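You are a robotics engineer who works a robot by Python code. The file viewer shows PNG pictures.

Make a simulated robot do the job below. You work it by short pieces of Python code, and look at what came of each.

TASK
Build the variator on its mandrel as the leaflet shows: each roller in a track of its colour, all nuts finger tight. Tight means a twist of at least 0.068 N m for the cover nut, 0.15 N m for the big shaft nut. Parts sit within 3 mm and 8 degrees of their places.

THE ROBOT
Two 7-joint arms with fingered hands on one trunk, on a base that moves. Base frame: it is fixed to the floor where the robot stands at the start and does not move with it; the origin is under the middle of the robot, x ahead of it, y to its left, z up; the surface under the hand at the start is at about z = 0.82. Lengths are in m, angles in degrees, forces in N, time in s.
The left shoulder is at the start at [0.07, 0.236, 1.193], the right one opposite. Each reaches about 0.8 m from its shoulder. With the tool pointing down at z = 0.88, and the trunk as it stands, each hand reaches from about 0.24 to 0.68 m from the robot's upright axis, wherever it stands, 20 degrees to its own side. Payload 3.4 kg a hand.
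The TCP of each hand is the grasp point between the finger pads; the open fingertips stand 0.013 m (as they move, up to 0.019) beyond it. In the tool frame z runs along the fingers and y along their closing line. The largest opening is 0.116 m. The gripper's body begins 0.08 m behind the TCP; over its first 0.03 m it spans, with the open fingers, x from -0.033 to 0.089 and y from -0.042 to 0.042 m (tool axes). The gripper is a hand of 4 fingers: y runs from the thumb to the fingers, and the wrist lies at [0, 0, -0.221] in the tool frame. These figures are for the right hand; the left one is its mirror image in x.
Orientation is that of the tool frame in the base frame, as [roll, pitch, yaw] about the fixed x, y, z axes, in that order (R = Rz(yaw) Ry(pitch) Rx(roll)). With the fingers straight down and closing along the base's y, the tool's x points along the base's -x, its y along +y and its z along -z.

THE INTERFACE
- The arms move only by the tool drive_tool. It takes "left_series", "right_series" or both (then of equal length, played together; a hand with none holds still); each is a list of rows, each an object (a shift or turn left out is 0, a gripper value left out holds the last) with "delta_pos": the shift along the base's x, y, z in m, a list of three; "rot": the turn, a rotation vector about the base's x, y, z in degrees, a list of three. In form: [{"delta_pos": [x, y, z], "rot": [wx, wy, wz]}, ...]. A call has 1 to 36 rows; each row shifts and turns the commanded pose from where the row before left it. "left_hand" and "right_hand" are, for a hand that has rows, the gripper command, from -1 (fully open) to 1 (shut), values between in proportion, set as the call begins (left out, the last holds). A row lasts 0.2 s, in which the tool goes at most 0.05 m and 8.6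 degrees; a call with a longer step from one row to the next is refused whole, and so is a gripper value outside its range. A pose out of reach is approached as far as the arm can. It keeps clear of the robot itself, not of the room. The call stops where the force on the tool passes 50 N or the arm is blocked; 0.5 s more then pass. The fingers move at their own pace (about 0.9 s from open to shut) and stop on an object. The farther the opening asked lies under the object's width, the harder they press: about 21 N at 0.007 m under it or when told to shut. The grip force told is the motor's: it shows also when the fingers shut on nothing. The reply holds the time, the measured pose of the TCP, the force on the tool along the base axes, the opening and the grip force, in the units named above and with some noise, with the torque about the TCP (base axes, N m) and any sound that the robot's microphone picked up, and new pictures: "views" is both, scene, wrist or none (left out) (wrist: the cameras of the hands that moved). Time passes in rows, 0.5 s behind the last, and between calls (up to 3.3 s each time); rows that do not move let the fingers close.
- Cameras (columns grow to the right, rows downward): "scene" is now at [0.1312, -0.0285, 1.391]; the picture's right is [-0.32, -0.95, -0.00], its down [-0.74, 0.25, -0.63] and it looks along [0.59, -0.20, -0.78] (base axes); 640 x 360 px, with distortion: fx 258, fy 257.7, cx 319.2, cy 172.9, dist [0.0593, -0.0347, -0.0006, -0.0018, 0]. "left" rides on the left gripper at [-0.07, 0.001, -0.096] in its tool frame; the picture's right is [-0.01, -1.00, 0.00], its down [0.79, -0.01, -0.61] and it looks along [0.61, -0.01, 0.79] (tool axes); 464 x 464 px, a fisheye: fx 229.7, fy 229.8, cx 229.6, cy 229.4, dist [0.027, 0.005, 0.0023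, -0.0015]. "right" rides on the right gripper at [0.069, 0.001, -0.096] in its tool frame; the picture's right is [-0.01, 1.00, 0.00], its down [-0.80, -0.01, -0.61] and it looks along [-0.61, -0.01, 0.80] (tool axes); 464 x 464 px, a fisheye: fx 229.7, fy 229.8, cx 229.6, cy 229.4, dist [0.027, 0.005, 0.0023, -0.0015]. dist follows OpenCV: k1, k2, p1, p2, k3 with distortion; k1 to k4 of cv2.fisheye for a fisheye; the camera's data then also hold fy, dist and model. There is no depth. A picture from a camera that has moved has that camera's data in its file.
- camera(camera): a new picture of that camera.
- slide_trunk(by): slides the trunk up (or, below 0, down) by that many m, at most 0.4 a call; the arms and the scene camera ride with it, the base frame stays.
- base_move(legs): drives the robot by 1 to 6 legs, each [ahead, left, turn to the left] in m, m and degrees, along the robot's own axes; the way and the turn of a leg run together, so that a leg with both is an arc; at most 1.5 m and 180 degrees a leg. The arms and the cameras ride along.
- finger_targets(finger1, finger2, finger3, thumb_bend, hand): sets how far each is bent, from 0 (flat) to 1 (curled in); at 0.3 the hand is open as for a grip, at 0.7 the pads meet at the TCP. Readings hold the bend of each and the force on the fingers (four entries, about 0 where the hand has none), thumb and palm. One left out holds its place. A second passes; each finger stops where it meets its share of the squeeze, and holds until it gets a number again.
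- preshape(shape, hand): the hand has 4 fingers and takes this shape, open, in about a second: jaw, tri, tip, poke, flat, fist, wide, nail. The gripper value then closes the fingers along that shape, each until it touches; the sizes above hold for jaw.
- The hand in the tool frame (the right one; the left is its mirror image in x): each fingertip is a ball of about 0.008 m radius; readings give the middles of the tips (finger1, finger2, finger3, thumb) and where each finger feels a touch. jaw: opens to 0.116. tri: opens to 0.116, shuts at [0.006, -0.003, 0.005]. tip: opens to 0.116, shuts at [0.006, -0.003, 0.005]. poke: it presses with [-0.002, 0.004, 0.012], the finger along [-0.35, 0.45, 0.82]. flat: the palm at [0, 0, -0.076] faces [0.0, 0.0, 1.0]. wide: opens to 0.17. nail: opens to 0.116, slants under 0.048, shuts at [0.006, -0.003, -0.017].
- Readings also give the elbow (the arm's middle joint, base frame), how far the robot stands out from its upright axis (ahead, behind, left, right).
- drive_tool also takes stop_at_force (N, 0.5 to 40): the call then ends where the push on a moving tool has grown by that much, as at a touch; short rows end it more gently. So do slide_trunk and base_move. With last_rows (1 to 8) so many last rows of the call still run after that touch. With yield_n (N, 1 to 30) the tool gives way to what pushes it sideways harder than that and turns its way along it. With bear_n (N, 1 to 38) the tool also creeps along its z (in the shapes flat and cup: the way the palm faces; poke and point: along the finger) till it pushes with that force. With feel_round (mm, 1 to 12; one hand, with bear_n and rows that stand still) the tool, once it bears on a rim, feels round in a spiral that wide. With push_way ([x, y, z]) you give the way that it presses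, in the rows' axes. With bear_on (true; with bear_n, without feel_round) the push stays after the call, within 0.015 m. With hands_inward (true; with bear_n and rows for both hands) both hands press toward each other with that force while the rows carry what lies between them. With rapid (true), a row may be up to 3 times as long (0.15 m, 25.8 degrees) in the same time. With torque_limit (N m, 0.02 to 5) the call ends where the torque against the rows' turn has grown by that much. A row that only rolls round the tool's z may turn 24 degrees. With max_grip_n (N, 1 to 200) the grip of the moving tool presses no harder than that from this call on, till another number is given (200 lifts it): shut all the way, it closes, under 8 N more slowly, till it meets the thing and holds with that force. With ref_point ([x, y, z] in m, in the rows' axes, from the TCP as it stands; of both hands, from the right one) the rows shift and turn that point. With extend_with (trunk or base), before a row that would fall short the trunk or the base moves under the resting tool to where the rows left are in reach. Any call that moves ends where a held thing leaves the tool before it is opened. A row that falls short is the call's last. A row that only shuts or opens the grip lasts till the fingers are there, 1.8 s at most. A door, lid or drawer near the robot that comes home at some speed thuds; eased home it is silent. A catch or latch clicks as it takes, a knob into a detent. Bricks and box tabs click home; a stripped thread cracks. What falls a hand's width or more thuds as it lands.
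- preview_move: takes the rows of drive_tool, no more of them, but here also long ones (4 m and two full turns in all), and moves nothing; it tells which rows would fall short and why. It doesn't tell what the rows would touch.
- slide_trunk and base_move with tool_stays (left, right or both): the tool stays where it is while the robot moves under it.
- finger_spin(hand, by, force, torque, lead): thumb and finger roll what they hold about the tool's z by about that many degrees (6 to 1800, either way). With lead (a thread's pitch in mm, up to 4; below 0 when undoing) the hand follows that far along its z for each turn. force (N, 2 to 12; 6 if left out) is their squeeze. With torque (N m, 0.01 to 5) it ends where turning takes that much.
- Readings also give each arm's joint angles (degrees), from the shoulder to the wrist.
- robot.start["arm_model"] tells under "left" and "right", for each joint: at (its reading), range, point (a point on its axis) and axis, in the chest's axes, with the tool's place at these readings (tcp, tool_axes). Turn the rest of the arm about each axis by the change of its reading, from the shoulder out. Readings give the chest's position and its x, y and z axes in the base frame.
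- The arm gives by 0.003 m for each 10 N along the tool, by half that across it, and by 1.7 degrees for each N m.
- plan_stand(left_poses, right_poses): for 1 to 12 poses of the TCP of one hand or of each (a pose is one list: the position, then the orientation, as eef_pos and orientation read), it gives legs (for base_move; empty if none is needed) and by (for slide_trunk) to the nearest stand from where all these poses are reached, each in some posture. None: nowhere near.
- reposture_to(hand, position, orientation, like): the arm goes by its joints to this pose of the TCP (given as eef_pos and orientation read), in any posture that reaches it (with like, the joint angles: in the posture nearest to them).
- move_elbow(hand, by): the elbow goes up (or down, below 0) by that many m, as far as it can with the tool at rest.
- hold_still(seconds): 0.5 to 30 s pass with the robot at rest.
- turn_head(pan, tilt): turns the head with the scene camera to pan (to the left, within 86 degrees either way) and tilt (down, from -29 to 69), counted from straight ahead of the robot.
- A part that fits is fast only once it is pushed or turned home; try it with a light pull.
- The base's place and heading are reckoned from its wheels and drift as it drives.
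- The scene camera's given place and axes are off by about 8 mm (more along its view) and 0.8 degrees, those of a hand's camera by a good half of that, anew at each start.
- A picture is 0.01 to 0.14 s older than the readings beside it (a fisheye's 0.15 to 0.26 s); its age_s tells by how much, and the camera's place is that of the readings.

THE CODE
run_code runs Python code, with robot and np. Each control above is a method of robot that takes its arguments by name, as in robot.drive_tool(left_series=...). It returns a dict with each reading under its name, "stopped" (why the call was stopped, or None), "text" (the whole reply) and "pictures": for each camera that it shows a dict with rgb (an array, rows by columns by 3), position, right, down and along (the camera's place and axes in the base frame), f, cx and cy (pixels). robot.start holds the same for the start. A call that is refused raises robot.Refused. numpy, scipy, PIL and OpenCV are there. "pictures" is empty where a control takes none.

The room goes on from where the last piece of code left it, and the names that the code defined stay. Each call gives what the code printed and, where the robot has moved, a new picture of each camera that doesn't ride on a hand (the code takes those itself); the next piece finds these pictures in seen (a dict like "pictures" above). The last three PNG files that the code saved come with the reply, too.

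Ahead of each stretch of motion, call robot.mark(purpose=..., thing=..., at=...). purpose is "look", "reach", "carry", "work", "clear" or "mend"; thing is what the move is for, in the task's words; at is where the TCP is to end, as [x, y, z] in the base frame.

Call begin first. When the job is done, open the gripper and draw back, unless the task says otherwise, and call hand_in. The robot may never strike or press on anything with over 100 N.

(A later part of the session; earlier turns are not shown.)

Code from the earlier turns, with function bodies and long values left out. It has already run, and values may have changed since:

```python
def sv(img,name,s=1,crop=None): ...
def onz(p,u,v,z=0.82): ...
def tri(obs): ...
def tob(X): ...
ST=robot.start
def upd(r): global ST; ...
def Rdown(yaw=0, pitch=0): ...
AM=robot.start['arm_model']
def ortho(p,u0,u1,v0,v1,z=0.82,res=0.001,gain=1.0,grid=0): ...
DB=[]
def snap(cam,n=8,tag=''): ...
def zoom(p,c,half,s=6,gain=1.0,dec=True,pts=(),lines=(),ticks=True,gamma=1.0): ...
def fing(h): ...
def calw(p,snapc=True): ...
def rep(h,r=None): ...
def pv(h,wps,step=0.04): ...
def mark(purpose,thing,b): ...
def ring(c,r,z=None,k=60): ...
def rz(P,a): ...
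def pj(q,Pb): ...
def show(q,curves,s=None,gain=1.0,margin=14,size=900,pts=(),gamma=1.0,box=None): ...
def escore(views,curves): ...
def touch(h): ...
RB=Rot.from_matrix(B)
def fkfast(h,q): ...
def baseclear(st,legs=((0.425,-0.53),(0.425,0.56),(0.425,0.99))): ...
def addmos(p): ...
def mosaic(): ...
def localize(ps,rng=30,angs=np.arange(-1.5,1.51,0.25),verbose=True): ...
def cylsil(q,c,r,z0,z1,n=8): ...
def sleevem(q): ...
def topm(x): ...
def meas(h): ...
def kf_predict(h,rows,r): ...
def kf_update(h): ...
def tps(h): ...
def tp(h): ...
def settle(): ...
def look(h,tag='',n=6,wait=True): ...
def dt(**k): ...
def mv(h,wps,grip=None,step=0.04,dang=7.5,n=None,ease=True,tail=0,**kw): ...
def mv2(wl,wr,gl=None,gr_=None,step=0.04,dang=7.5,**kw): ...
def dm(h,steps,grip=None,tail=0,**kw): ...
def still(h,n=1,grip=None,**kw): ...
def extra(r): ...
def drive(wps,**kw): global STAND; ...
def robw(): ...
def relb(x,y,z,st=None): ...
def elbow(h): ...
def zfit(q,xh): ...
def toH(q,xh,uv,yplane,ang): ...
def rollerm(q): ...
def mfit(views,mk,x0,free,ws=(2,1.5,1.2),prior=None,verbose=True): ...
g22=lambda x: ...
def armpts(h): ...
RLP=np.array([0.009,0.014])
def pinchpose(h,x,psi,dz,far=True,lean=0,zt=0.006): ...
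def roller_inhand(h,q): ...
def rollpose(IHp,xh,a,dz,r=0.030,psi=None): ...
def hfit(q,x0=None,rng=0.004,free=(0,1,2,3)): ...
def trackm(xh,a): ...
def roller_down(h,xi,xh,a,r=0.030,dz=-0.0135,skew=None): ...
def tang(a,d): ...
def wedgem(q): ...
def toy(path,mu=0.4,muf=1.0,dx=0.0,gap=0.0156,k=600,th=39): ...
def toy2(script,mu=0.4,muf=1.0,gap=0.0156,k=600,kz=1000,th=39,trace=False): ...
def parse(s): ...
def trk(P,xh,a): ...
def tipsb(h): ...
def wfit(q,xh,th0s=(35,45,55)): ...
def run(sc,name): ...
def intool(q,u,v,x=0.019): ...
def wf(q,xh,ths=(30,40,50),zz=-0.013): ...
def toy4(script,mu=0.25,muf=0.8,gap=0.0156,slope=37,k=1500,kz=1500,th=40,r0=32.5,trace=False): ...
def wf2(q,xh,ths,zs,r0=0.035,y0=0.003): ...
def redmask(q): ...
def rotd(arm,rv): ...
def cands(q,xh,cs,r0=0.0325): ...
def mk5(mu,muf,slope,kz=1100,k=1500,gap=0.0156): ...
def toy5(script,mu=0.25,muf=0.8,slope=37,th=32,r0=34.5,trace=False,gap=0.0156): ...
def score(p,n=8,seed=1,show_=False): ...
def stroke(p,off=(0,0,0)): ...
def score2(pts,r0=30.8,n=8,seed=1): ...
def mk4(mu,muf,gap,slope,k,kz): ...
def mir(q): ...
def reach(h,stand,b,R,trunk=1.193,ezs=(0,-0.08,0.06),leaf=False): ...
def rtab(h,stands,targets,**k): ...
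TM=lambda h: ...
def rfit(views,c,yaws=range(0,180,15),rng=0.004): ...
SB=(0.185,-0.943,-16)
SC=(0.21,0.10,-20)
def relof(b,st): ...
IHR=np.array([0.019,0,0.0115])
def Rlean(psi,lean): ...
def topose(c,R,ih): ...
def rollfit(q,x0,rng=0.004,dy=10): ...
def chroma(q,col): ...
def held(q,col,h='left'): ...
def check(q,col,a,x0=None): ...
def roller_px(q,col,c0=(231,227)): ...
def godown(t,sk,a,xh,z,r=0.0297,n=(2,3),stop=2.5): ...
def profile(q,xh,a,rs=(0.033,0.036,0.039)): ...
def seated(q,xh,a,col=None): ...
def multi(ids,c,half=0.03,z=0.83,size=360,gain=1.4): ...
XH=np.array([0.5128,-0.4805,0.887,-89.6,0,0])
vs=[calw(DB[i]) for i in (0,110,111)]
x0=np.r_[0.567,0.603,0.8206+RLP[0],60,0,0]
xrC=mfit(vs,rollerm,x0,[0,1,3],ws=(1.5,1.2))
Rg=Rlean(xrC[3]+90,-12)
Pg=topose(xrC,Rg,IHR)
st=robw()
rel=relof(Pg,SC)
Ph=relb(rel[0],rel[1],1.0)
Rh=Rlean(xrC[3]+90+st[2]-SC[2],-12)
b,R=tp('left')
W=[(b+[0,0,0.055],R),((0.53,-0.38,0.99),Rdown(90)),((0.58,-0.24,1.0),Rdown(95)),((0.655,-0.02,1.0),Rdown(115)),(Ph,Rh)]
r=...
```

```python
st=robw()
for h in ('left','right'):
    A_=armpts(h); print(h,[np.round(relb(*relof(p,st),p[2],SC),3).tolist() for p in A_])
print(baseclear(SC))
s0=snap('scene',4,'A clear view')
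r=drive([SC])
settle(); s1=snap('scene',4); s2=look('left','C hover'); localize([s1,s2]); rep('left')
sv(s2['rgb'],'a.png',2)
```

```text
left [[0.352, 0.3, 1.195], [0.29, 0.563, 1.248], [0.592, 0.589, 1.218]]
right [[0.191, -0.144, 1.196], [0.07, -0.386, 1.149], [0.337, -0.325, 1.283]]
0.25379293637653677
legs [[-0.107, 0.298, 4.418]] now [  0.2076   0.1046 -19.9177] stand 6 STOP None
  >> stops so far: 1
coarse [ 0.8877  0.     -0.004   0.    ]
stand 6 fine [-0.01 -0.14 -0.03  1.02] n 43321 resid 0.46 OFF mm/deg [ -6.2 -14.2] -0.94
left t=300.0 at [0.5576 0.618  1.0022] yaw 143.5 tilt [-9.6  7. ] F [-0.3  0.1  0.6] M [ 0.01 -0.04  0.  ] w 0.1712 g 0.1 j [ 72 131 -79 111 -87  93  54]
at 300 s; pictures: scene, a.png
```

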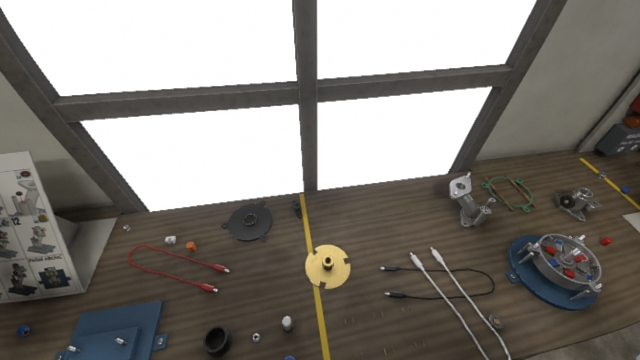

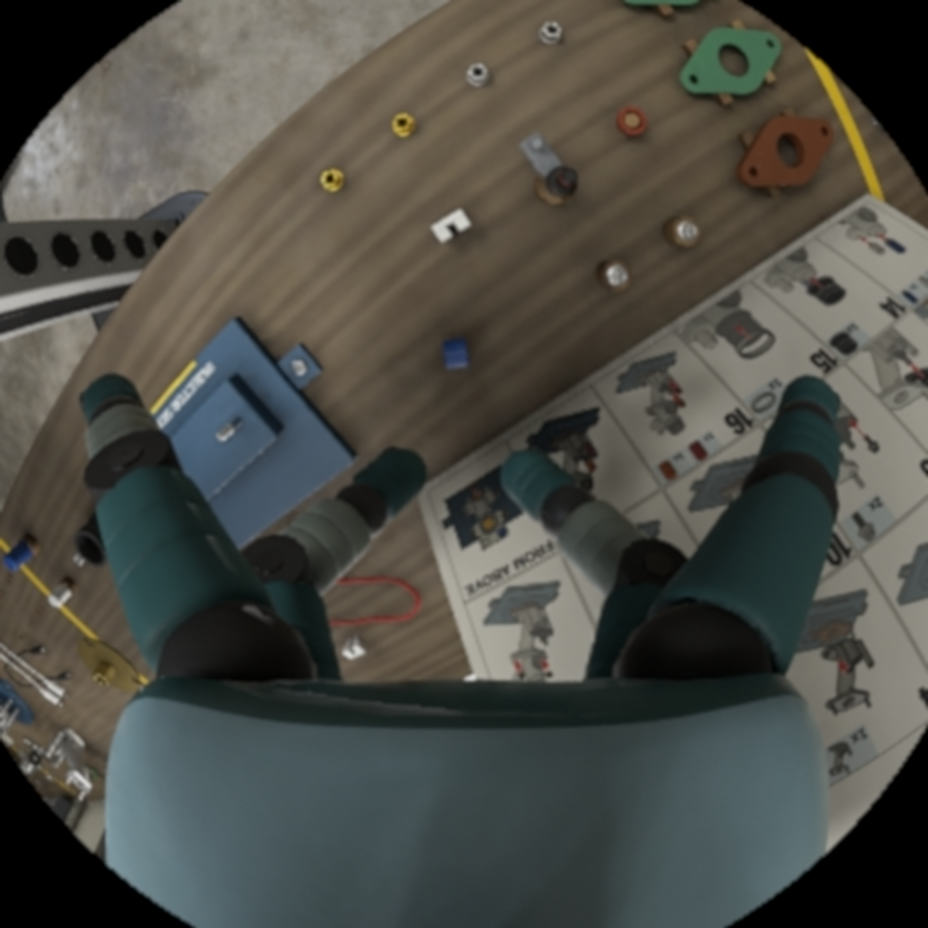

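```python
q=calw(s2); QC1=s2['id']; print(QC1)
xr=rollfit(q,xrC,0.005,15)
Rg=Rlean(xr[3]+2+90,-12); Pg=topose(xr,Rg,IHR+[0,0,0.0003])
nf=Pg+(RB*Rg).apply(np.array(ST['left_fingertips']))
print(np.round(nf,4))
d0=calw(DB[0]); print(pj(d0,[[0.583,0.708,0.82],[0.583,0.708,0.845]]))
sv(zoom(q,(300,120),70,6,1.6,lines=[pj(q,ring(nf[3],0.008)),pj(q,ring(nf[0],0.008))]),'a.png')
sv(zoom(d0,pj(d0,[0.583,0.708,0.83])[0],25,14,1.6),'b.png')
sv(show(q,rollerm(q)(xr),size=500,gain=1.8),'c.png')
```

```text
128
fit [0.5738, 0.5979, 0.8296, 30.4714, 0.0, 0.0] n 26 med px 0.18 sd [1.53, 0.99, 9.93]
[[0.4774 0.5744 0.8616]
 [0.5595 0.5866 0.8356]
 [0.5902 0.6072 0.8371]
 [0.6332 0.6749 0.8608]]
[[ 33.4033 186.4847]
 [ 25.4097 180.7398]]
at 300 s; pictures: a.png, b.png, c.png
```

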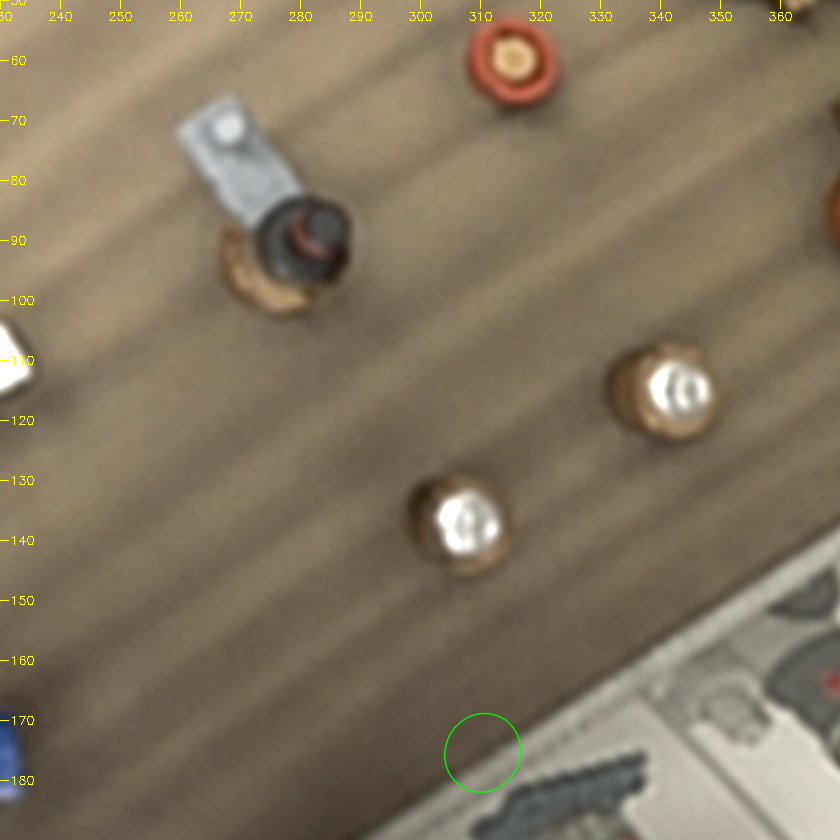

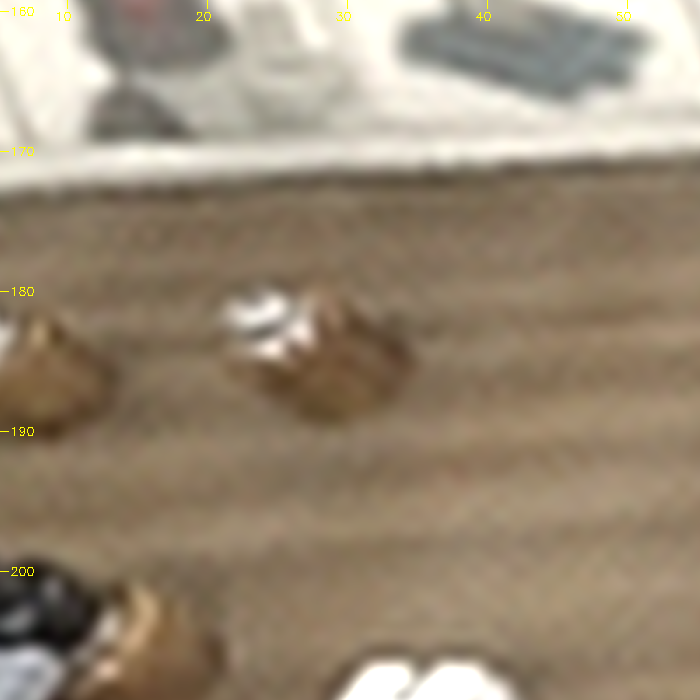

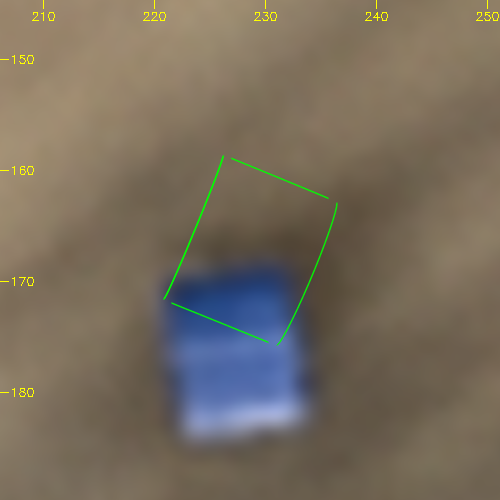

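```python
localize([s1,DB[128]]); rep('left')
q=calw(DB[128])
print(tob(onz(q,227.5,176.5,0.83)))
c0=tob(onz(q,227.5,176.5,0.83))
xr=rollfit(q,np.r_[c0[:2],0.8296,60,0,0],0.002,10)
sv(show(q,rollerm(q)(xr),size=500,gain=1.8),'c.png')
X,e=tri([(q,308,137),(d0,24.5,182)]); print('post top',tob(X),e)
```

```text
coarse [0.956 0.    0.    0.   ]
stand 6 fine [-0.04 -0.12  0.01  1.04] n 42944 resid 0.29 OFF mm/deg [ -6.2 -14.4] -0.94
left t=300.0 at [0.5575 0.6179 1.0022] yaw 143.5 tilt [-9.6  7. ] F [-0.3  0.1  0.6] M [ 0.01 -0.04  0.  ] w 0.1712 g 0.1 j [ 72 131 -79 111 -87  93  54]
[0.5685 0.6048 0.83  ]
fit [0.5684, 0.6047, 0.8296, 60.7571, 0.0, 0.0] n 64 med px 0.12 sd [0.27, 0.23, 1.81]
post top [0.5822 0.7145 0.8403] [array([0.0392, 0.6097]), array([-0.2739,  0.2243])]
at 300 s; pictures: c.png
```

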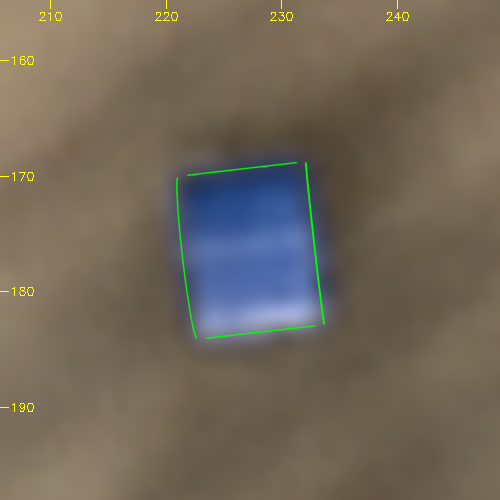

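```python
Rg=Rlean(xr[3]+1+90,-12); Pg=topose(xr,Rg,IHR+[0,0,0.0003])
mark('reach','blue roller',Pg)
r=mv('left',[(Pg+[0,0,0.035],Rg)],step=0.04)
q=look('left','blueC hover')
xr=rollfit(q,xr,0.002,5)
sv(show(q,rollerm(q)(xr),size=500,gain=1.8,margin=40),'c.png'); sv(q['rgb'],'a.png',2); fing('left')
```

```text
left t=301.5 at [0.5542 0.6123 0.8801] yaw 151.8 tilt [-10.5   5.6] F [-0.2 -0.4  0.3] M [ 0.03  0.02 -0.01] w 0.1711 g 0.1 j [ 71 124 -99 108 -92  74  66]
  >> stops so far: 1
fit [0.5692, 0.6048, 0.8296, 59.8881, 0.0, 0.0] n 64 med px 0.21 sd [0.17, 0.15, 1.08]
left fingers w 0.1711 bend [0.0, 0.63, 0.62, 0.0] tips [[-0.0189, 0.0939, -0.0129], [0.0196, 0.0181, 0.0055], [0.0184, -0.0188, 0.0043], [-0.0198, -0.0915, -0.0118]] ff [0.0, 0.0, 0.1, 0.1, 0.1, 0.0]
at 302 s; pictures: scene, c.png, a.png
```

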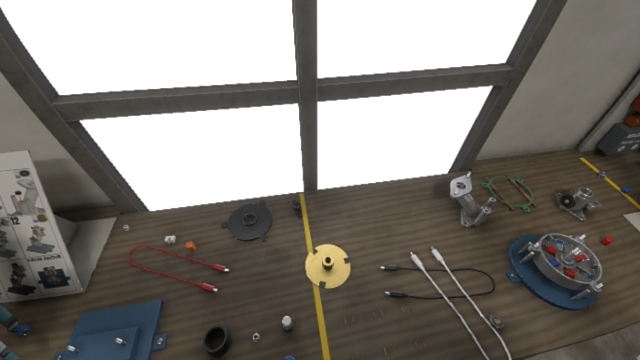

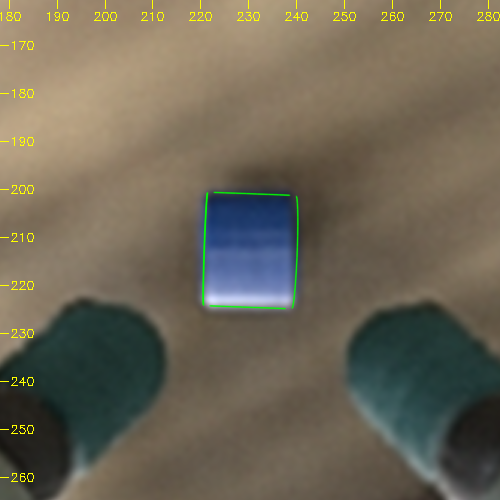

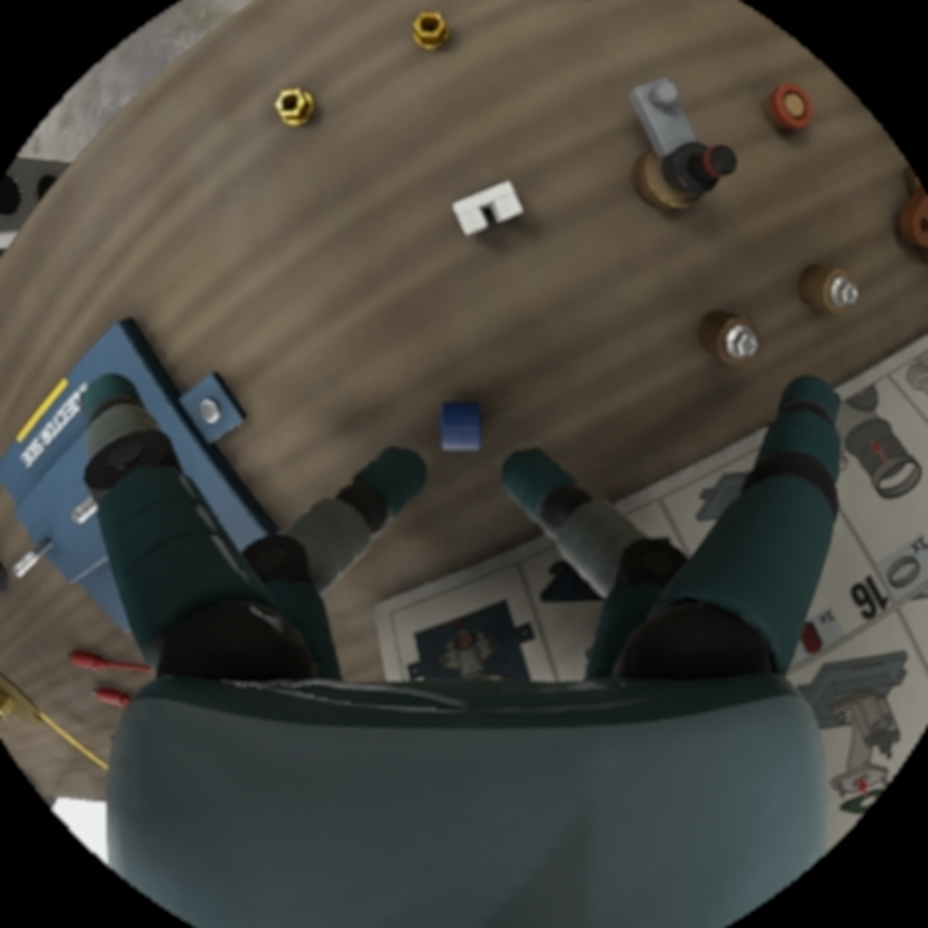

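```python
Rg=Rlean(151.6,-12); Pg=topose(xr,Rg,IHR+[0,0,0.0003])
r=mv('left',[(Pg,Rg)],step=0.02,stop_at_force=4)
r=upd(robot.finger_targets(hand='left',finger2=0.68,finger3=0.68)); fing('left')
q=look('left','blueC grip'); c,ih,rr=held(q,'b'); print(c)
sv(zoom(q,(231,240),50,8,1.8),'a.png')
```

```text
left t=303.8 at [0.555  0.6125 0.8451] yaw 151.6 tilt [-10.5   5.7] F [-0.1 -0.1 -0.8] M [-0.02 -0.05 -0.01] w 0.1711 g 0.0 j [  70  120 -104  105  -93   68   67]
  >> stops so far: 1
left fingers w 0.1711 bend [0.0, 0.67, 0.66, 0.0] tips [[-0.0189, 0.0939, -0.0129], [0.0193, 0.0122, 0.0063], [0.0191, -0.0131, 0.006], [-0.0198, -0.0915, -0.0118]] ff [0.1, 5.3, 5.4, 0.0, 0.0, 0.1]
{'top': 210.9, 'bot': 238.7, 'row': 216.0, 'l': 219.9, 'r': 243.3, 'slope': 1.6} in tool [16.6 -0.3 13.8]
[0.5668 0.6048 0.8292]
at 305 s; pictures: scene, a.png
```

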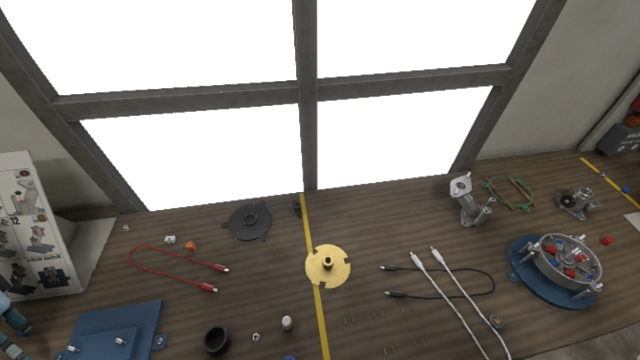

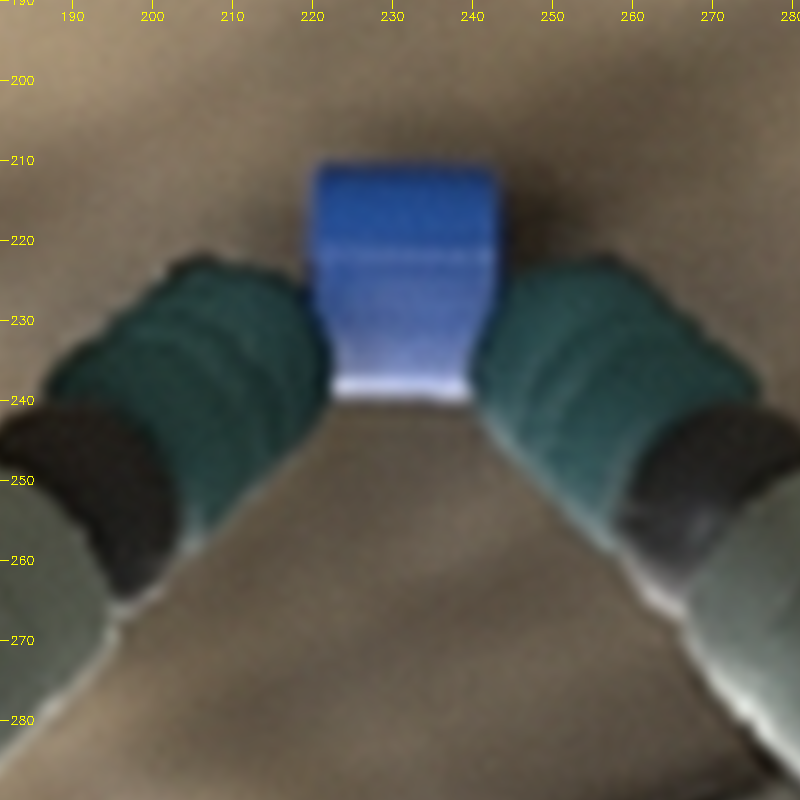

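```python
for p in DB[75:]:
    if p['cam']=='left' and max(p['st']['left_finger forces'][1:3])>3:
        for col in 'rb':
            try:
                rr=roller_px(calw(p),col)
                if 20<rr['bot']-rr['top']<35 and 200<rr['top']<230: print(p['id'],p['tag'],col,{k:round(float(v),1) for k,v in rr.items()},p['st']['left_fingertips'][1:3],p['st']['left_finger forces'][1:3])
            except Exception as e: pass
touch('left')
```

```text
75  r {'top': 210.4, 'bot': 242.1, 'row': 216.0, 'l': 210.3, 'r': 239.6, 'slope': -0.3} [[0.0188, 0.0192, 0.0079], [0.0191, -0.014, 0.0043]] [6.1, 0.0]
76  r {'top': 210.4, 'bot': 241.9, 'row': 216.0, 'l': 209.7, 'r': 238.5, 'slope': -0.7} [[0.0189, 0.0193, 0.008], [0.0188, -0.0142, 0.0029]] [6.4, 0.3]
77  r {'top': 210.5, 'bot': 242.0, 'row': 216.0, 'l': 209.7, 'r': 238.6, 'slope': -0.7} [[0.0189, 0.0193, 0.008], [0.0188, -0.0142, 0.0029]] [6.4, 0.3]
80  r {'top': 212.6, 'bot': 241.2, 'row': 218.0, 'l': 216.5, 'r': 245.0, 'slope': -36.5} [[0.0197, 0.0207, 0.0068], [0.019, -0.012, 0.0045]] [0.0, 6.7]
81  r {'top': 210.9, 'bot': 239.0, 'row': 216.0, 'l': 218.6, 'r': 246.5, 'slope': -26.5} [[0.0193, 0.0117, 0.0058], [0.019, -0.0142, 0.0068]] [4.4, 5.1]
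83  r {'top': 219.5, 'bot': 245.8, 'row': 225.0, 'l': 215.4, 'r': 244.8, 'slope': 1.0} [[0.0189, 0.0207, 0.0064], [0.0184, -0.0129, 0.005]] [0.0, 7.1]
84  r {'top': 218.3, 'bot': 243.8, 'row': 224.0, 'l': 219.5, 'r': 244.7, 'slope': 14.4} [[0.0185, 0.015, 0.0053], [0.0191, -0.0142, 0.0039]] [5.7, 6.2]
85  r {'top': 212.3, 'bot': 240.5, 'row': 218.0, 'l': 220.1, 'r': 249.4, 'slope': 11.0} [[0.0185, 0.015, 0.0053], [0.0194, -0.014, 0.0054]] [5.2, 2.8]
86  r {'top': 210.0, 'bot': 239.8, 'row': 215.0, 'l': 223.5, 'r': 248.0, 'slope': 7.8} [[0.0187, 0.0129, 0.0057], [0.0187, -0.0143, 0.0056]] [4.4, 4.5]
87  r {'top': 208.0, 'bot': 234.1, 'row': 214.0, 'l': 221.8, 'r': 251.1, 'slope': 31.7} [[0.0196, 0.0073, 0.0046], [0.0191, -0.0148, 0.0051]] [2.0, 4.1]
88  r {'top': 215.3, 'bot': 242.5, 'row': 221.0, 'l': 214.5, 'r': 245.3, 'slope': -45.5} [[0.0192, 0.0207, 0.0038], [0.0192, -0.0126, 0.0043]] [0.1, 4.5]
92  r {'top': 218.1, 'bot': 243.4, 'row': 224.0, 'l': 218.7, 'r': 250.7, 'slope': 13.6} [[0.0184, 0.0216, 0.0042], [0.0194, -0.0141, 0.0048]] [0.0, 4.2]
93  r {'top': 219.6, 'bot': 245.1, 'row': 225.0, 'l': 218.7, 'r': 249.0, 'slope': 8.6} [[0.0183, 0.0193, 0.0037], [0.0194, -0.0155, 0.0038]] [3.6, 1.3]
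94  r {'top': 216.6, 'bot': 242.5, 'row': 222.0, 'l': 220.7, 'r': 249.5, 'slope': 12.5} [[0.0187, 0.013, 0.0059], [0.019, -0.016, 0.0026]] [3.7, 2.1]
95  r {'top': 211.1, 'bot': 239.5, 'row': 217.0, 'l': 222.9, 'r': 249.2, 'slope': 7.5} [[0.0188, 0.0131, 0.0056], [0.0187, -0.0129, 0.0062]] [3.4, 3.3]
96  r {'top': 212.1, 'bot': 239.7, 'row': 218.0, 'l': 221.0, 'r': 245.8, 'slope': 3.9} [[0.0188, 0.0131, 0.0056], [0.019, -0.0129, 0.0045]] [3.3, 2.5]
103  r {'top': 212.2, 'bot': 242.5, 'row': 218.0, 'l': 219.0, 'r': 243.0, 'slope': 0.6} [[0.0183, 0.0128, 0.0061], [0.019, -0.0131, 0.0054]] [6.7, 6.7]
104  r {'top': 213.5, 'bot': 242.5, 'row': 219.0, 'l': 218.5, 'r': 242.5, 'slope': 0.5} [[0.0186, 0.0122, 0.0052], [0.019, -0.0131, 0.0054]] [6.4, 6.3]
105  r {'top': 213.3, 'bot': 242.6, 'row': 219.0, 'l': 218.8, 'r': 242.8, 'slope': 1.3} [[0.0186, 0.0122, 0.0052], [0.019, -0.0131, 0.0054]] [6.4, 6.4]
106  r {'top': 213.1, 'bot': 242.7, 'row': 219.0, 'l': 218.9, 'r': 242.7, 'slope': 2.0} [[0.0186, 0.0122, 0.0052], [0.019, -0.0131, 0.0054]] [6.3, 6.5]
107  r {'top': 213.1, 'bot': 242.7, 'row': 219.0, 'l': 218.8, 'r': 242.7, 'slope': 1.7} [[0.0186, 0.0122, 0.0052], [0.019, -0.0131, 0.0054]] [6.5, 6.4]
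108  r {'top': 213.2, 'bot': 241.8, 'row': 219.0, 'l': 218.8, 'r': 242.9, 'slope': 0.0} [[0.0186, 0.0122, 0.0052], [0.019, -0.0131, 0.0054]] [6.3, 6.4]
111  r {'top': 215.8, 'bot': 246.0, 'row': 221.0, 'l': 218.4, 'r': 243.3, 'slope': -29.2} [[0.0183, 0.0133, 0.0068], [0.0197, -0.0136, 0.006]] [6.2, 6.2]
112  r {'top': 217.0, 'bot': 245.5, 'row': 222.0, 'l': 219.8, 'r': 242.1, 'slope': -0.2} [[0.0185, 0.0116, 0.005], [0.0197, -0.0139, 0.0047]] [6.3, 6.3]
113  r {'top': 217.4, 'bot': 245.6, 'row': 223.0, 'l': 220.2, 'r': 242.3, 'slope': -0.8} [[0.0185, 0.0116, 0.005], [0.0197, -0.0139, 0.0047]] [6.3, 6.3]
114  r {'top': 217.3, 'bot': 245.6, 'row': 223.0, 'l': 219.8, 'r': 243.1, 'slope': 0.3} [[0.0185, 0.0116, 0.005], [0.0197, -0.0139, 0.0047]] [6.3, 6.3]
115  r {'top': 216.8, 'bot': 245.3, 'row': 222.0, 'l': 219.3, 'r': 243.8, 'slope': -0.5} [[0.0185, 0.0116, 0.005], [0.0197, -0.0139, 0.0047]] [6.4, 6.3]
118  b {'top': 211.8, 'bot': 241.1, 'row': 217.0, 'l': 218.5, 'r': 242.6, 'slope': 1.5} [[0.0189, 0.0128, 0.0064], [0.0189, -0.0132, 0.0062]] [6.4, 6.2]
119  b {'top': 212.6, 'bot': 241.0, 'row': 218.0, 'l': 220.3, 'r': 243.9, 'slope': -0.3} [[0.019, 0.0116, 0.0047], [0.0189, -0.0132, 0.0062]] [5.4, 5.4]
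120  b {'top': 212.7, 'bot': 240.8, 'row': 218.0, 'l': 220.6, 'r': 244.1, 'slope': -1.0} [[0.019, 0.0116, 0.0047], [0.0189, -0.0132, 0.0062]] [5.5, 5.3]
121  b {'top': 212.7, 'bot': 241.0, 'row': 218.0, 'l': 220.5, 'r': 244.1, 'slope': -0.7} [[0.019, 0.0116, 0.0047], [0.0189, -0.0132, 0.0062]] [5.4, 5.4]
122  b {'top': 213.1, 'bot': 241.2, 'row': 219.0, 'l': 220.9, 'r': 245.6, 'slope': -3.6} [[0.0188, 0.0109, 0.0046], [0.0186, -0.0137, 0.0062]] [5.4, 5.5]
123  b {'top': 213.1, 'bot': 241.2, 'row': 219.0, 'l': 221.0, 'r': 245.5, 'slope': -3.4} [[0.0188, 0.0109, 0.0046], [0.0186, -0.0137, 0.0062]] [5.5, 5.5]
124  b {'top': 213.1, 'bot': 241.6, 'row': 219.0, 'l': 221.1, 'r': 244.9, 'slope': -2.2} [[0.0188, 0.0109, 0.0046], [0.0186, -0.0137, 0.0062]] [5.4, 5.5]
130 blueC grip b {'top': 210.9, 'bot': 238.7, 'row': 216.0, 'l': 219.9, 'r': 243.3, 'slope': 1.6} [[0.0193, 0.0122, 0.0063], [0.0191, -0.0131, 0.006]] [6.8, 6.7]
touch [None, [0.0193, 0.0067, 0.0057], [0.0193, -0.0072, 0.0062], None] meanF [ 0.31 -0.44  1.43]
at 305 s; pictures: none, as the robot has not moved
```

```python
Pd,Rd=rollpose(ih,XH,210,0.004,r=0.0295); print(Pd,reach('left',SB,Pd,Rd,leaf=True))
st=robw(); rel=relof(Pd,SB); Ph=relb(rel[0],rel[1],1.01); Rh=Rdown(210.4+st[2]-SB[2]); print(rel,Ph)
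b,R=tp('left')
W=[(b+[0,0,0.05],R),(Ph,Rh)]
pv('left',W)
mark('carry','blue roller',Pd)
r=mv('left',W,step=0.03,dang=8); fing('left')
for h in ('left','right'):
    A_=armpts(h); print(h,[np.round(relb(*relof(p,st),p[2],SB),3).tolist() for p in A_])
```

```text
[ 0.4732 -0.5041  0.9048] (np.float64(7.236454516108807), array([ 70.364 , 139.7635, -96.9586, 132.4933, -92.217 ,  65.5037, 128.7091]), np.float64(0.19954901560781024), 0.06)
[0.1561 0.5014] [0.5252 0.5186 1.01  ]
preview left : every row is in reach
left t=308.0 at [0.5252 0.5186 1.01  ] yaw -153.5 tilt [ 0. -0.] F [ 0.   0.  -0.5] M [-0.02  0.    0.03] w 0.1711 g 6.6 j [ 77 146 -79 134 -80  85 125]
  >> stops so far: 1
left fingers w 0.1711 bend [0.0, 0.67, 0.66, 0.0] tips [[-0.0189, 0.0939, -0.0129], [0.0193, 0.0122, 0.0063], [0.0191, -0.0131, 0.006], [-0.0198, -0.0915, -0.0118]] ff [0.0, 6.4, 6.5, 0.1, 0.0, 0.0]
left [[0.315, -0.73, 1.195], [0.167, -0.505, 1.249], [0.471, -0.502, 1.229]]
right [[0.185, -1.184, 1.196], [0.082, -1.435, 1.149], [0.343, -1.355, 1.283]]
at 308 s; pictures: scene
```

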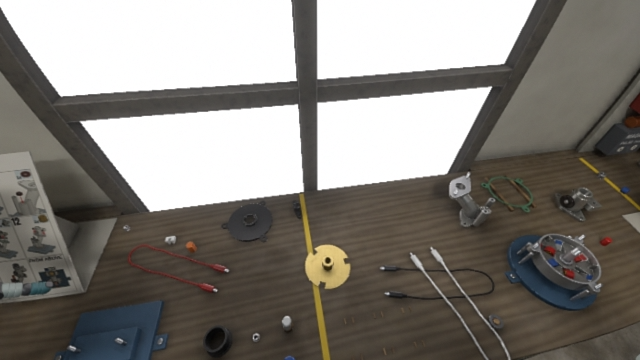

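```python
print(np.round(AM['left']['range']))
r=drive([(0.10,-0.33,-18),(0.095,-0.67,-16),SB])
fing('left')
settle(); s1=snap('scene',4); s2=snap('left',6,'B hover'); localize([s1,s2]); rep('left')
sv(s2['rgb'],'a.png',2)
```

```text
[[ -66.  170.]
 [ -23.  147.]
 [-147.  147.]
 [   2.  144.]
 [-164.  164.]
 [-115.  115.]
 [-172.  172.]]
legs [[0.038, -0.442, 1.938], [0.095, -0.327, 2.0], [0.162, -0.238, 0.0]] now [  0.1944  -0.9564 -15.1377] stand 7 STOP None
  >> stops so far: 1
left fingers w 0.1711 bend [0.0, 0.67, 0.66, 0.0] tips [[-0.0189, 0.0939, -0.0129], [0.0193, 0.0122, 0.0063], [0.0191, -0.0131, 0.006], [-0.0198, -0.0915, -0.0118]] ff [0.1, 6.3, 6.5, 0.0, 0.0, 0.1]
coarse [ 0.9131  0.002   0.014  -0.5   ]
stand 7 fine [0.51 0.47 0.19 0.99] n 31615 resid 0.37 OFF mm/deg [-2.6  0.6] -1.25
left t=314.8 at [ 0.4745 -0.4993  1.0094] yaw -148.9 tilt [-0.1 -0. ] F [-1.  -0.4  0.2] M [-0.01 -0.    0.03] w 0.1711 g 5.9 j [ 77 146 -79 134 -79  85 125]
at 315 s; pictures: scene, a.png
```

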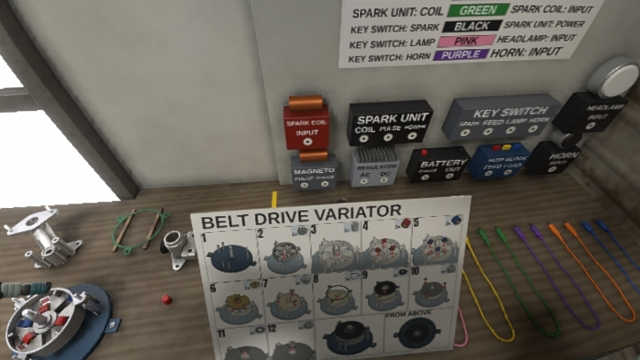

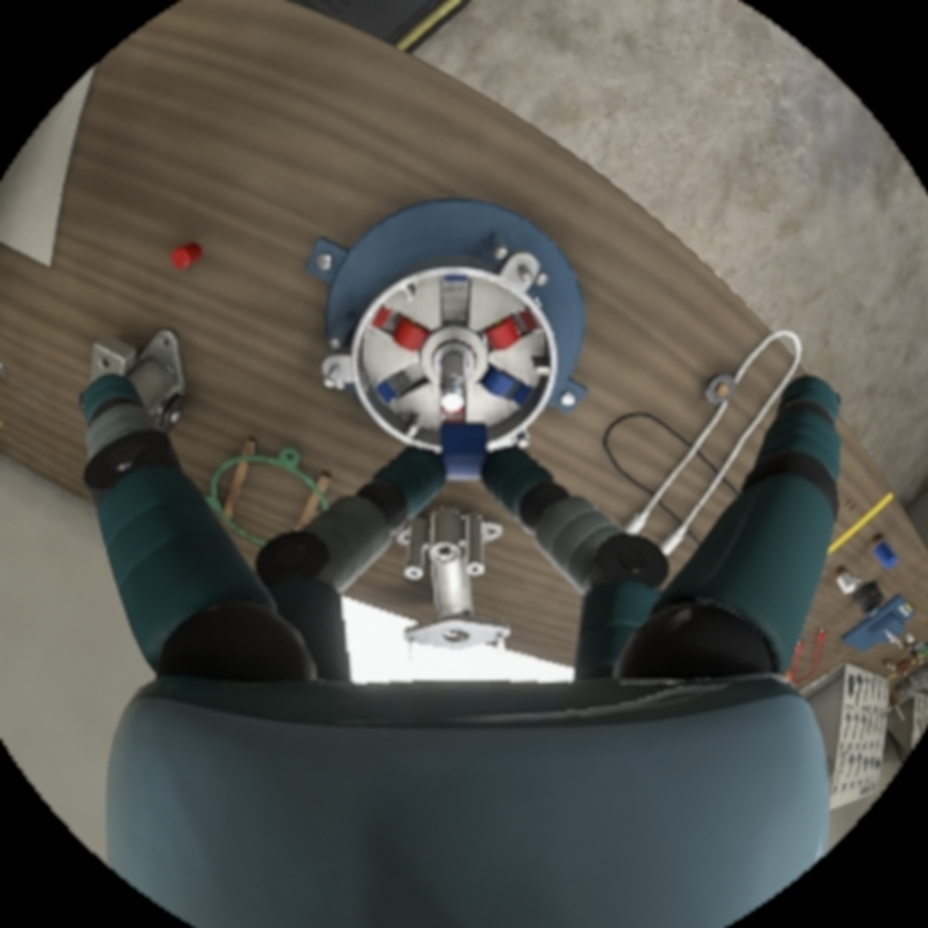

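```python
q=calw(s2); xh=hfit(q,XH,0.004); c,ih,rr=held(q,'b')
Pd,Rd=rollpose(ih,xh,210,0.004,r=0.0295); print(Pd)
pv('left',[(Pd,Rd)])
r=mv('left',[(Pd+[0,0,0.04],Rd),(Pd,Rd)],step=0.03)
q=look('left','blue2 hover'); xh,t,sk=check(q,'b',210,xh)
```

```text
fit [0.5126, -0.4819, 0.8875, -89.4992, 0.0, 0.0] n 369 med px 0.29 sd [0.13, 0.1, 0.34, 0.18]
{'top': 211.7, 'bot': 238.4, 'row': 217.0, 'l': 220.2, 'r': 242.8, 'slope': 1.8} in tool [16.9  0.1 13.6]
[ 0.4726 -0.5054  0.9051]
preview left : every row is in reach
left t=316.6 at [ 0.4726 -0.5054  0.9051] yaw -149.5 tilt [ 0. -0.] F [ 0.   0.6 -0.1] M [-0.   -0.02  0.05] w 0.1712 g 5.8 j [  75  141 -100  134  -95   68  129]
  >> stops so far: 1
fit [0.5128, -0.4818, 0.8883, -89.7598, 0.0, 0.0] n 339 med px 0.29 sd [0.13, 0.08, 0.18, 0.13]
{'top': 211.7, 'bot': 239.1, 'row': 217.0, 'l': 220.0, 'r': 241.6, 'slope': -2.4} in tool [16.8  0.2 13.6]
roller in track frame mm [30.7 -1.   2.1] hand skew 0.4 tips [[28.2, 11.0, 9.4], [28.5, -14.3, 9.7]]
at 317 s; pictures: scene, b.png
```

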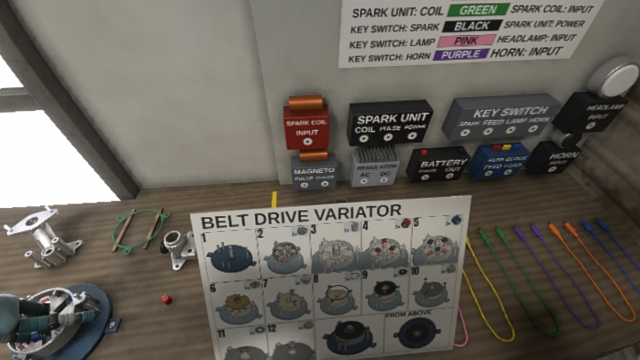

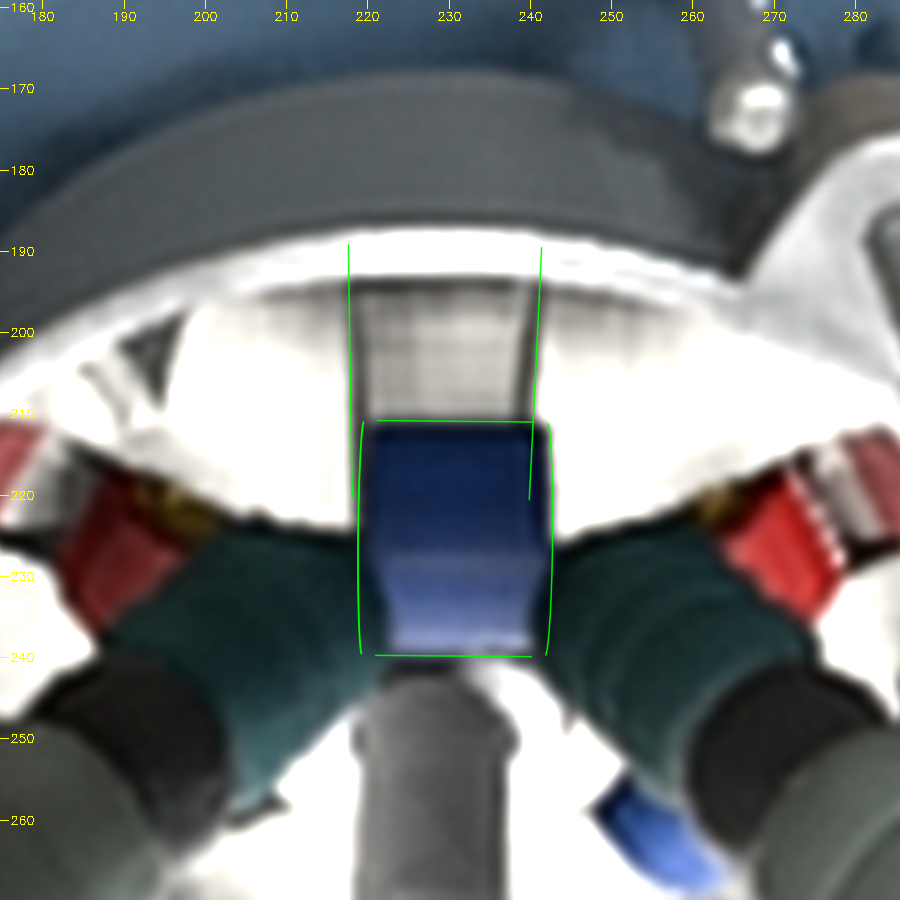

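```python
t2=t.copy(); t2[1]*=0.9
r=godown(t2,sk,210,xh,-0.0055,r=0.030)
q=look('left','blue2 low'); xh,t,sk=check(q,'b',210,xh); fing('left')
```

```text
left t=318.6 at [ 0.4723 -0.5052  0.8964] yaw -149.4 tilt [-0.1 -0. ] F [-0.3 -0.5 -0.8] M [-0.03 -0.02 -0.01] w 0.1712 g 6.6 j [  75  140 -101  133  -96   67  130]
  >> stops so far: 1
fit [0.5122, -0.4816, 0.8872, -89.6525, 0.0, 0.0] n 328 med px 0.29 sd [0.1, 0.08, 0.16, 0.13]
{'top': 211.6, 'bot': 239.0, 'row': 217.0, 'l': 220.7, 'r': 241.8, 'slope': 0.2} in tool [16.8 -0.1 13.7]
roller in track frame mm [29.   0.1 -4.5] hand skew 0.3 tips [[26.4, 12.4, 2.9], [26.8, -12.9, 3.2]]
left fingers w 0.1712 bend [0.0, 0.67, 0.66, 0.0] tips [[-0.0189, 0.0939, -0.0129], [0.0193, 0.0122, 0.0063], [0.0191, -0.0131, 0.006], [-0.0198, -0.0915, -0.0118]] ff [0.0, 6.4, 6.3, 0.0, 0.0, 0.0]
at 319 s; pictures: scene, b.png
```

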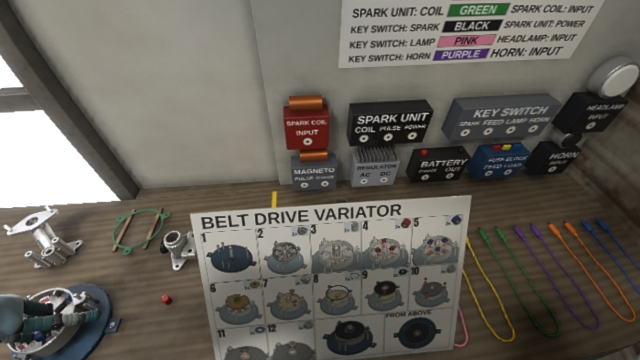

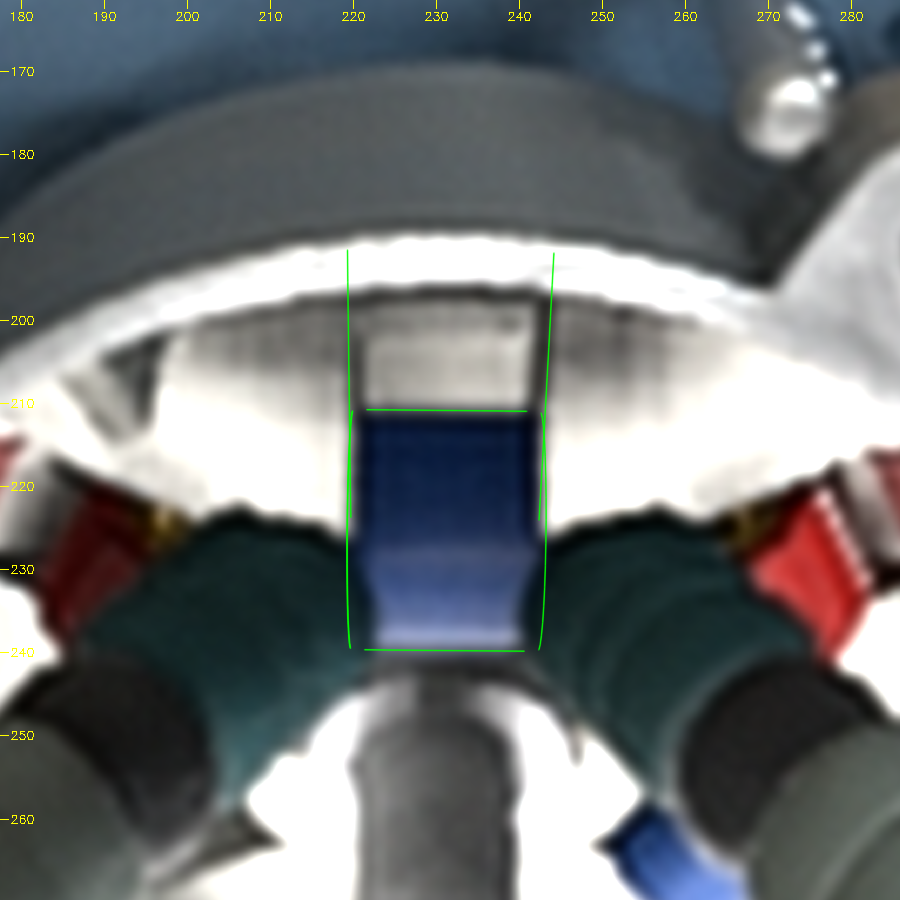

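```python
d=rz([0.001,0,0],210)
r=dm('left',[([d[0],d[1],-0.004],0,2),([0,0,-0.0062],0,3)],stop_at_force=2.5)
q=look('left','blue2 in'); xh,t,sk=check(q,'b',210,xh); fing('left'); touch('left')
```

```text
left t=320.7 at [ 0.472  -0.5055  0.8862] yaw -149.4 tilt [-0.1 -0. ] F [-0.3 -0.9  0.1] M [-0.04 -0.02  0.04] w 0.1712 g 6.3 j [  76  139 -103  133  -98   66  130]
  >> stops so far: 1
fit [0.5123, -0.4813, 0.8867, -89.644, 0.0, 0.0] n 340 med px 0.29 sd [0.1, 0.08, 0.15, 0.14]
{'top': 211.3, 'bot': 238.9, 'row': 217.0, 'l': 220.2, 'r': 242.9, 'slope': -0.4} in tool [16.7 -0.3 13.7]
roller in track frame mm [ 29.9   0.1 -14. ] hand skew 0.3 tips [[27.2, 12.6, -6.6], [27.6, -12.7, -6.3]]
left fingers w 0.1712 bend [0.0, 0.67, 0.66, 0.0] tips [[-0.0189, 0.0939, -0.0129], [0.0193, 0.0122, 0.0063], [0.0191, -0.0131, 0.006], [-0.0198, -0.0915, -0.0118]] ff [0.0, 6.4, 6.4, 0.0, 0.0, 0.0]
touch [None, [0.0193, 0.0072, 0.0067], [0.0177, -0.0069, 0.0056], None] meanF [ 0.38 -0.23  0.15]
at 321 s; pictures: scene, b.png
```

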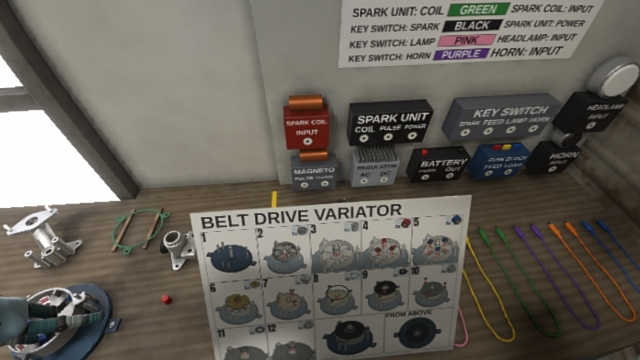

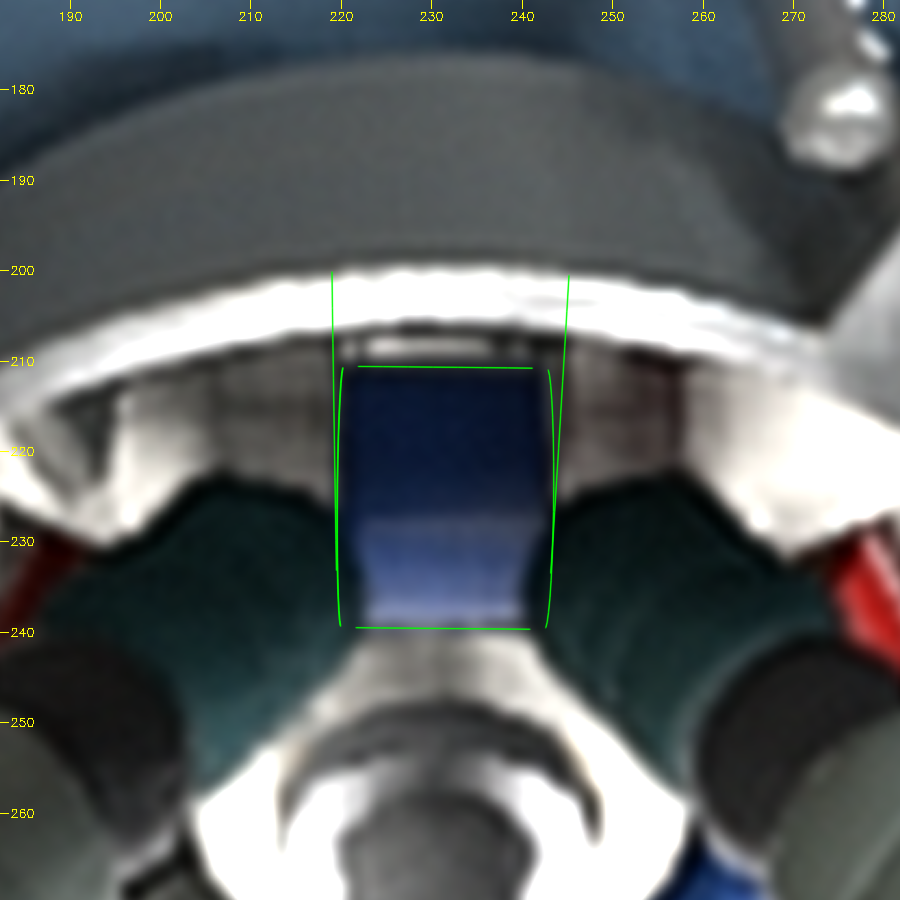

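```python
b,R=tp('left'); mark('clear','blue roller',b+[0,0,0.06])
r=upd(robot.finger_targets(hand='left',finger2=0.63,finger3=0.625)); fing('left')
q=look('left','blue2 released'); sv(seated(q,xh,210),'a.png')
sv(multi([51,52,53,54,55][:3],(0.68,-0.877),0.06,0.83,400),'b.png')
for i in range(49,57): print(i,DB[i]['cam'],DB[i]['tag'],np.round(tob(calw(DB[i])['position']),3))
```

```text
left fingers w 0.1712 bend [0.0, 0.63, 0.62, 0.0] tips [[-0.0189, 0.0939, -0.0129], [0.0194, 0.0186, 0.0049], [0.0191, -0.0203, 0.0051], [-0.0198, -0.0915, -0.0118]] ff [0.0, 0.0, 0.0, 0.1, 0.0, 0.0]
fit [0.4883, -0.4959, 0.8682, 300.356, 0.0, 0.0] n 63 med px 0.29 sd [0.21, 0.14]
seated? [ 28.1   0.4 -18.5]
49 scene  [ 0.328 -0.259  1.385]
50 scene  [ 0.314 -0.974  1.385]
51 left  [ 0.63  -0.727  1.146]
52 left over sleeve [ 0.738 -0.778  0.981]
53 left at sleeve [ 0.74  -0.778  0.954]
54 left sleeve gripped [ 0.74  -0.777  0.954]
55 left sleeve lifted [ 0.735 -0.777  0.982]
56 left sleeve over shaft [ 0.429 -0.46   1.06 ]
at 323 s; pictures: scene, a.png, b.png
```

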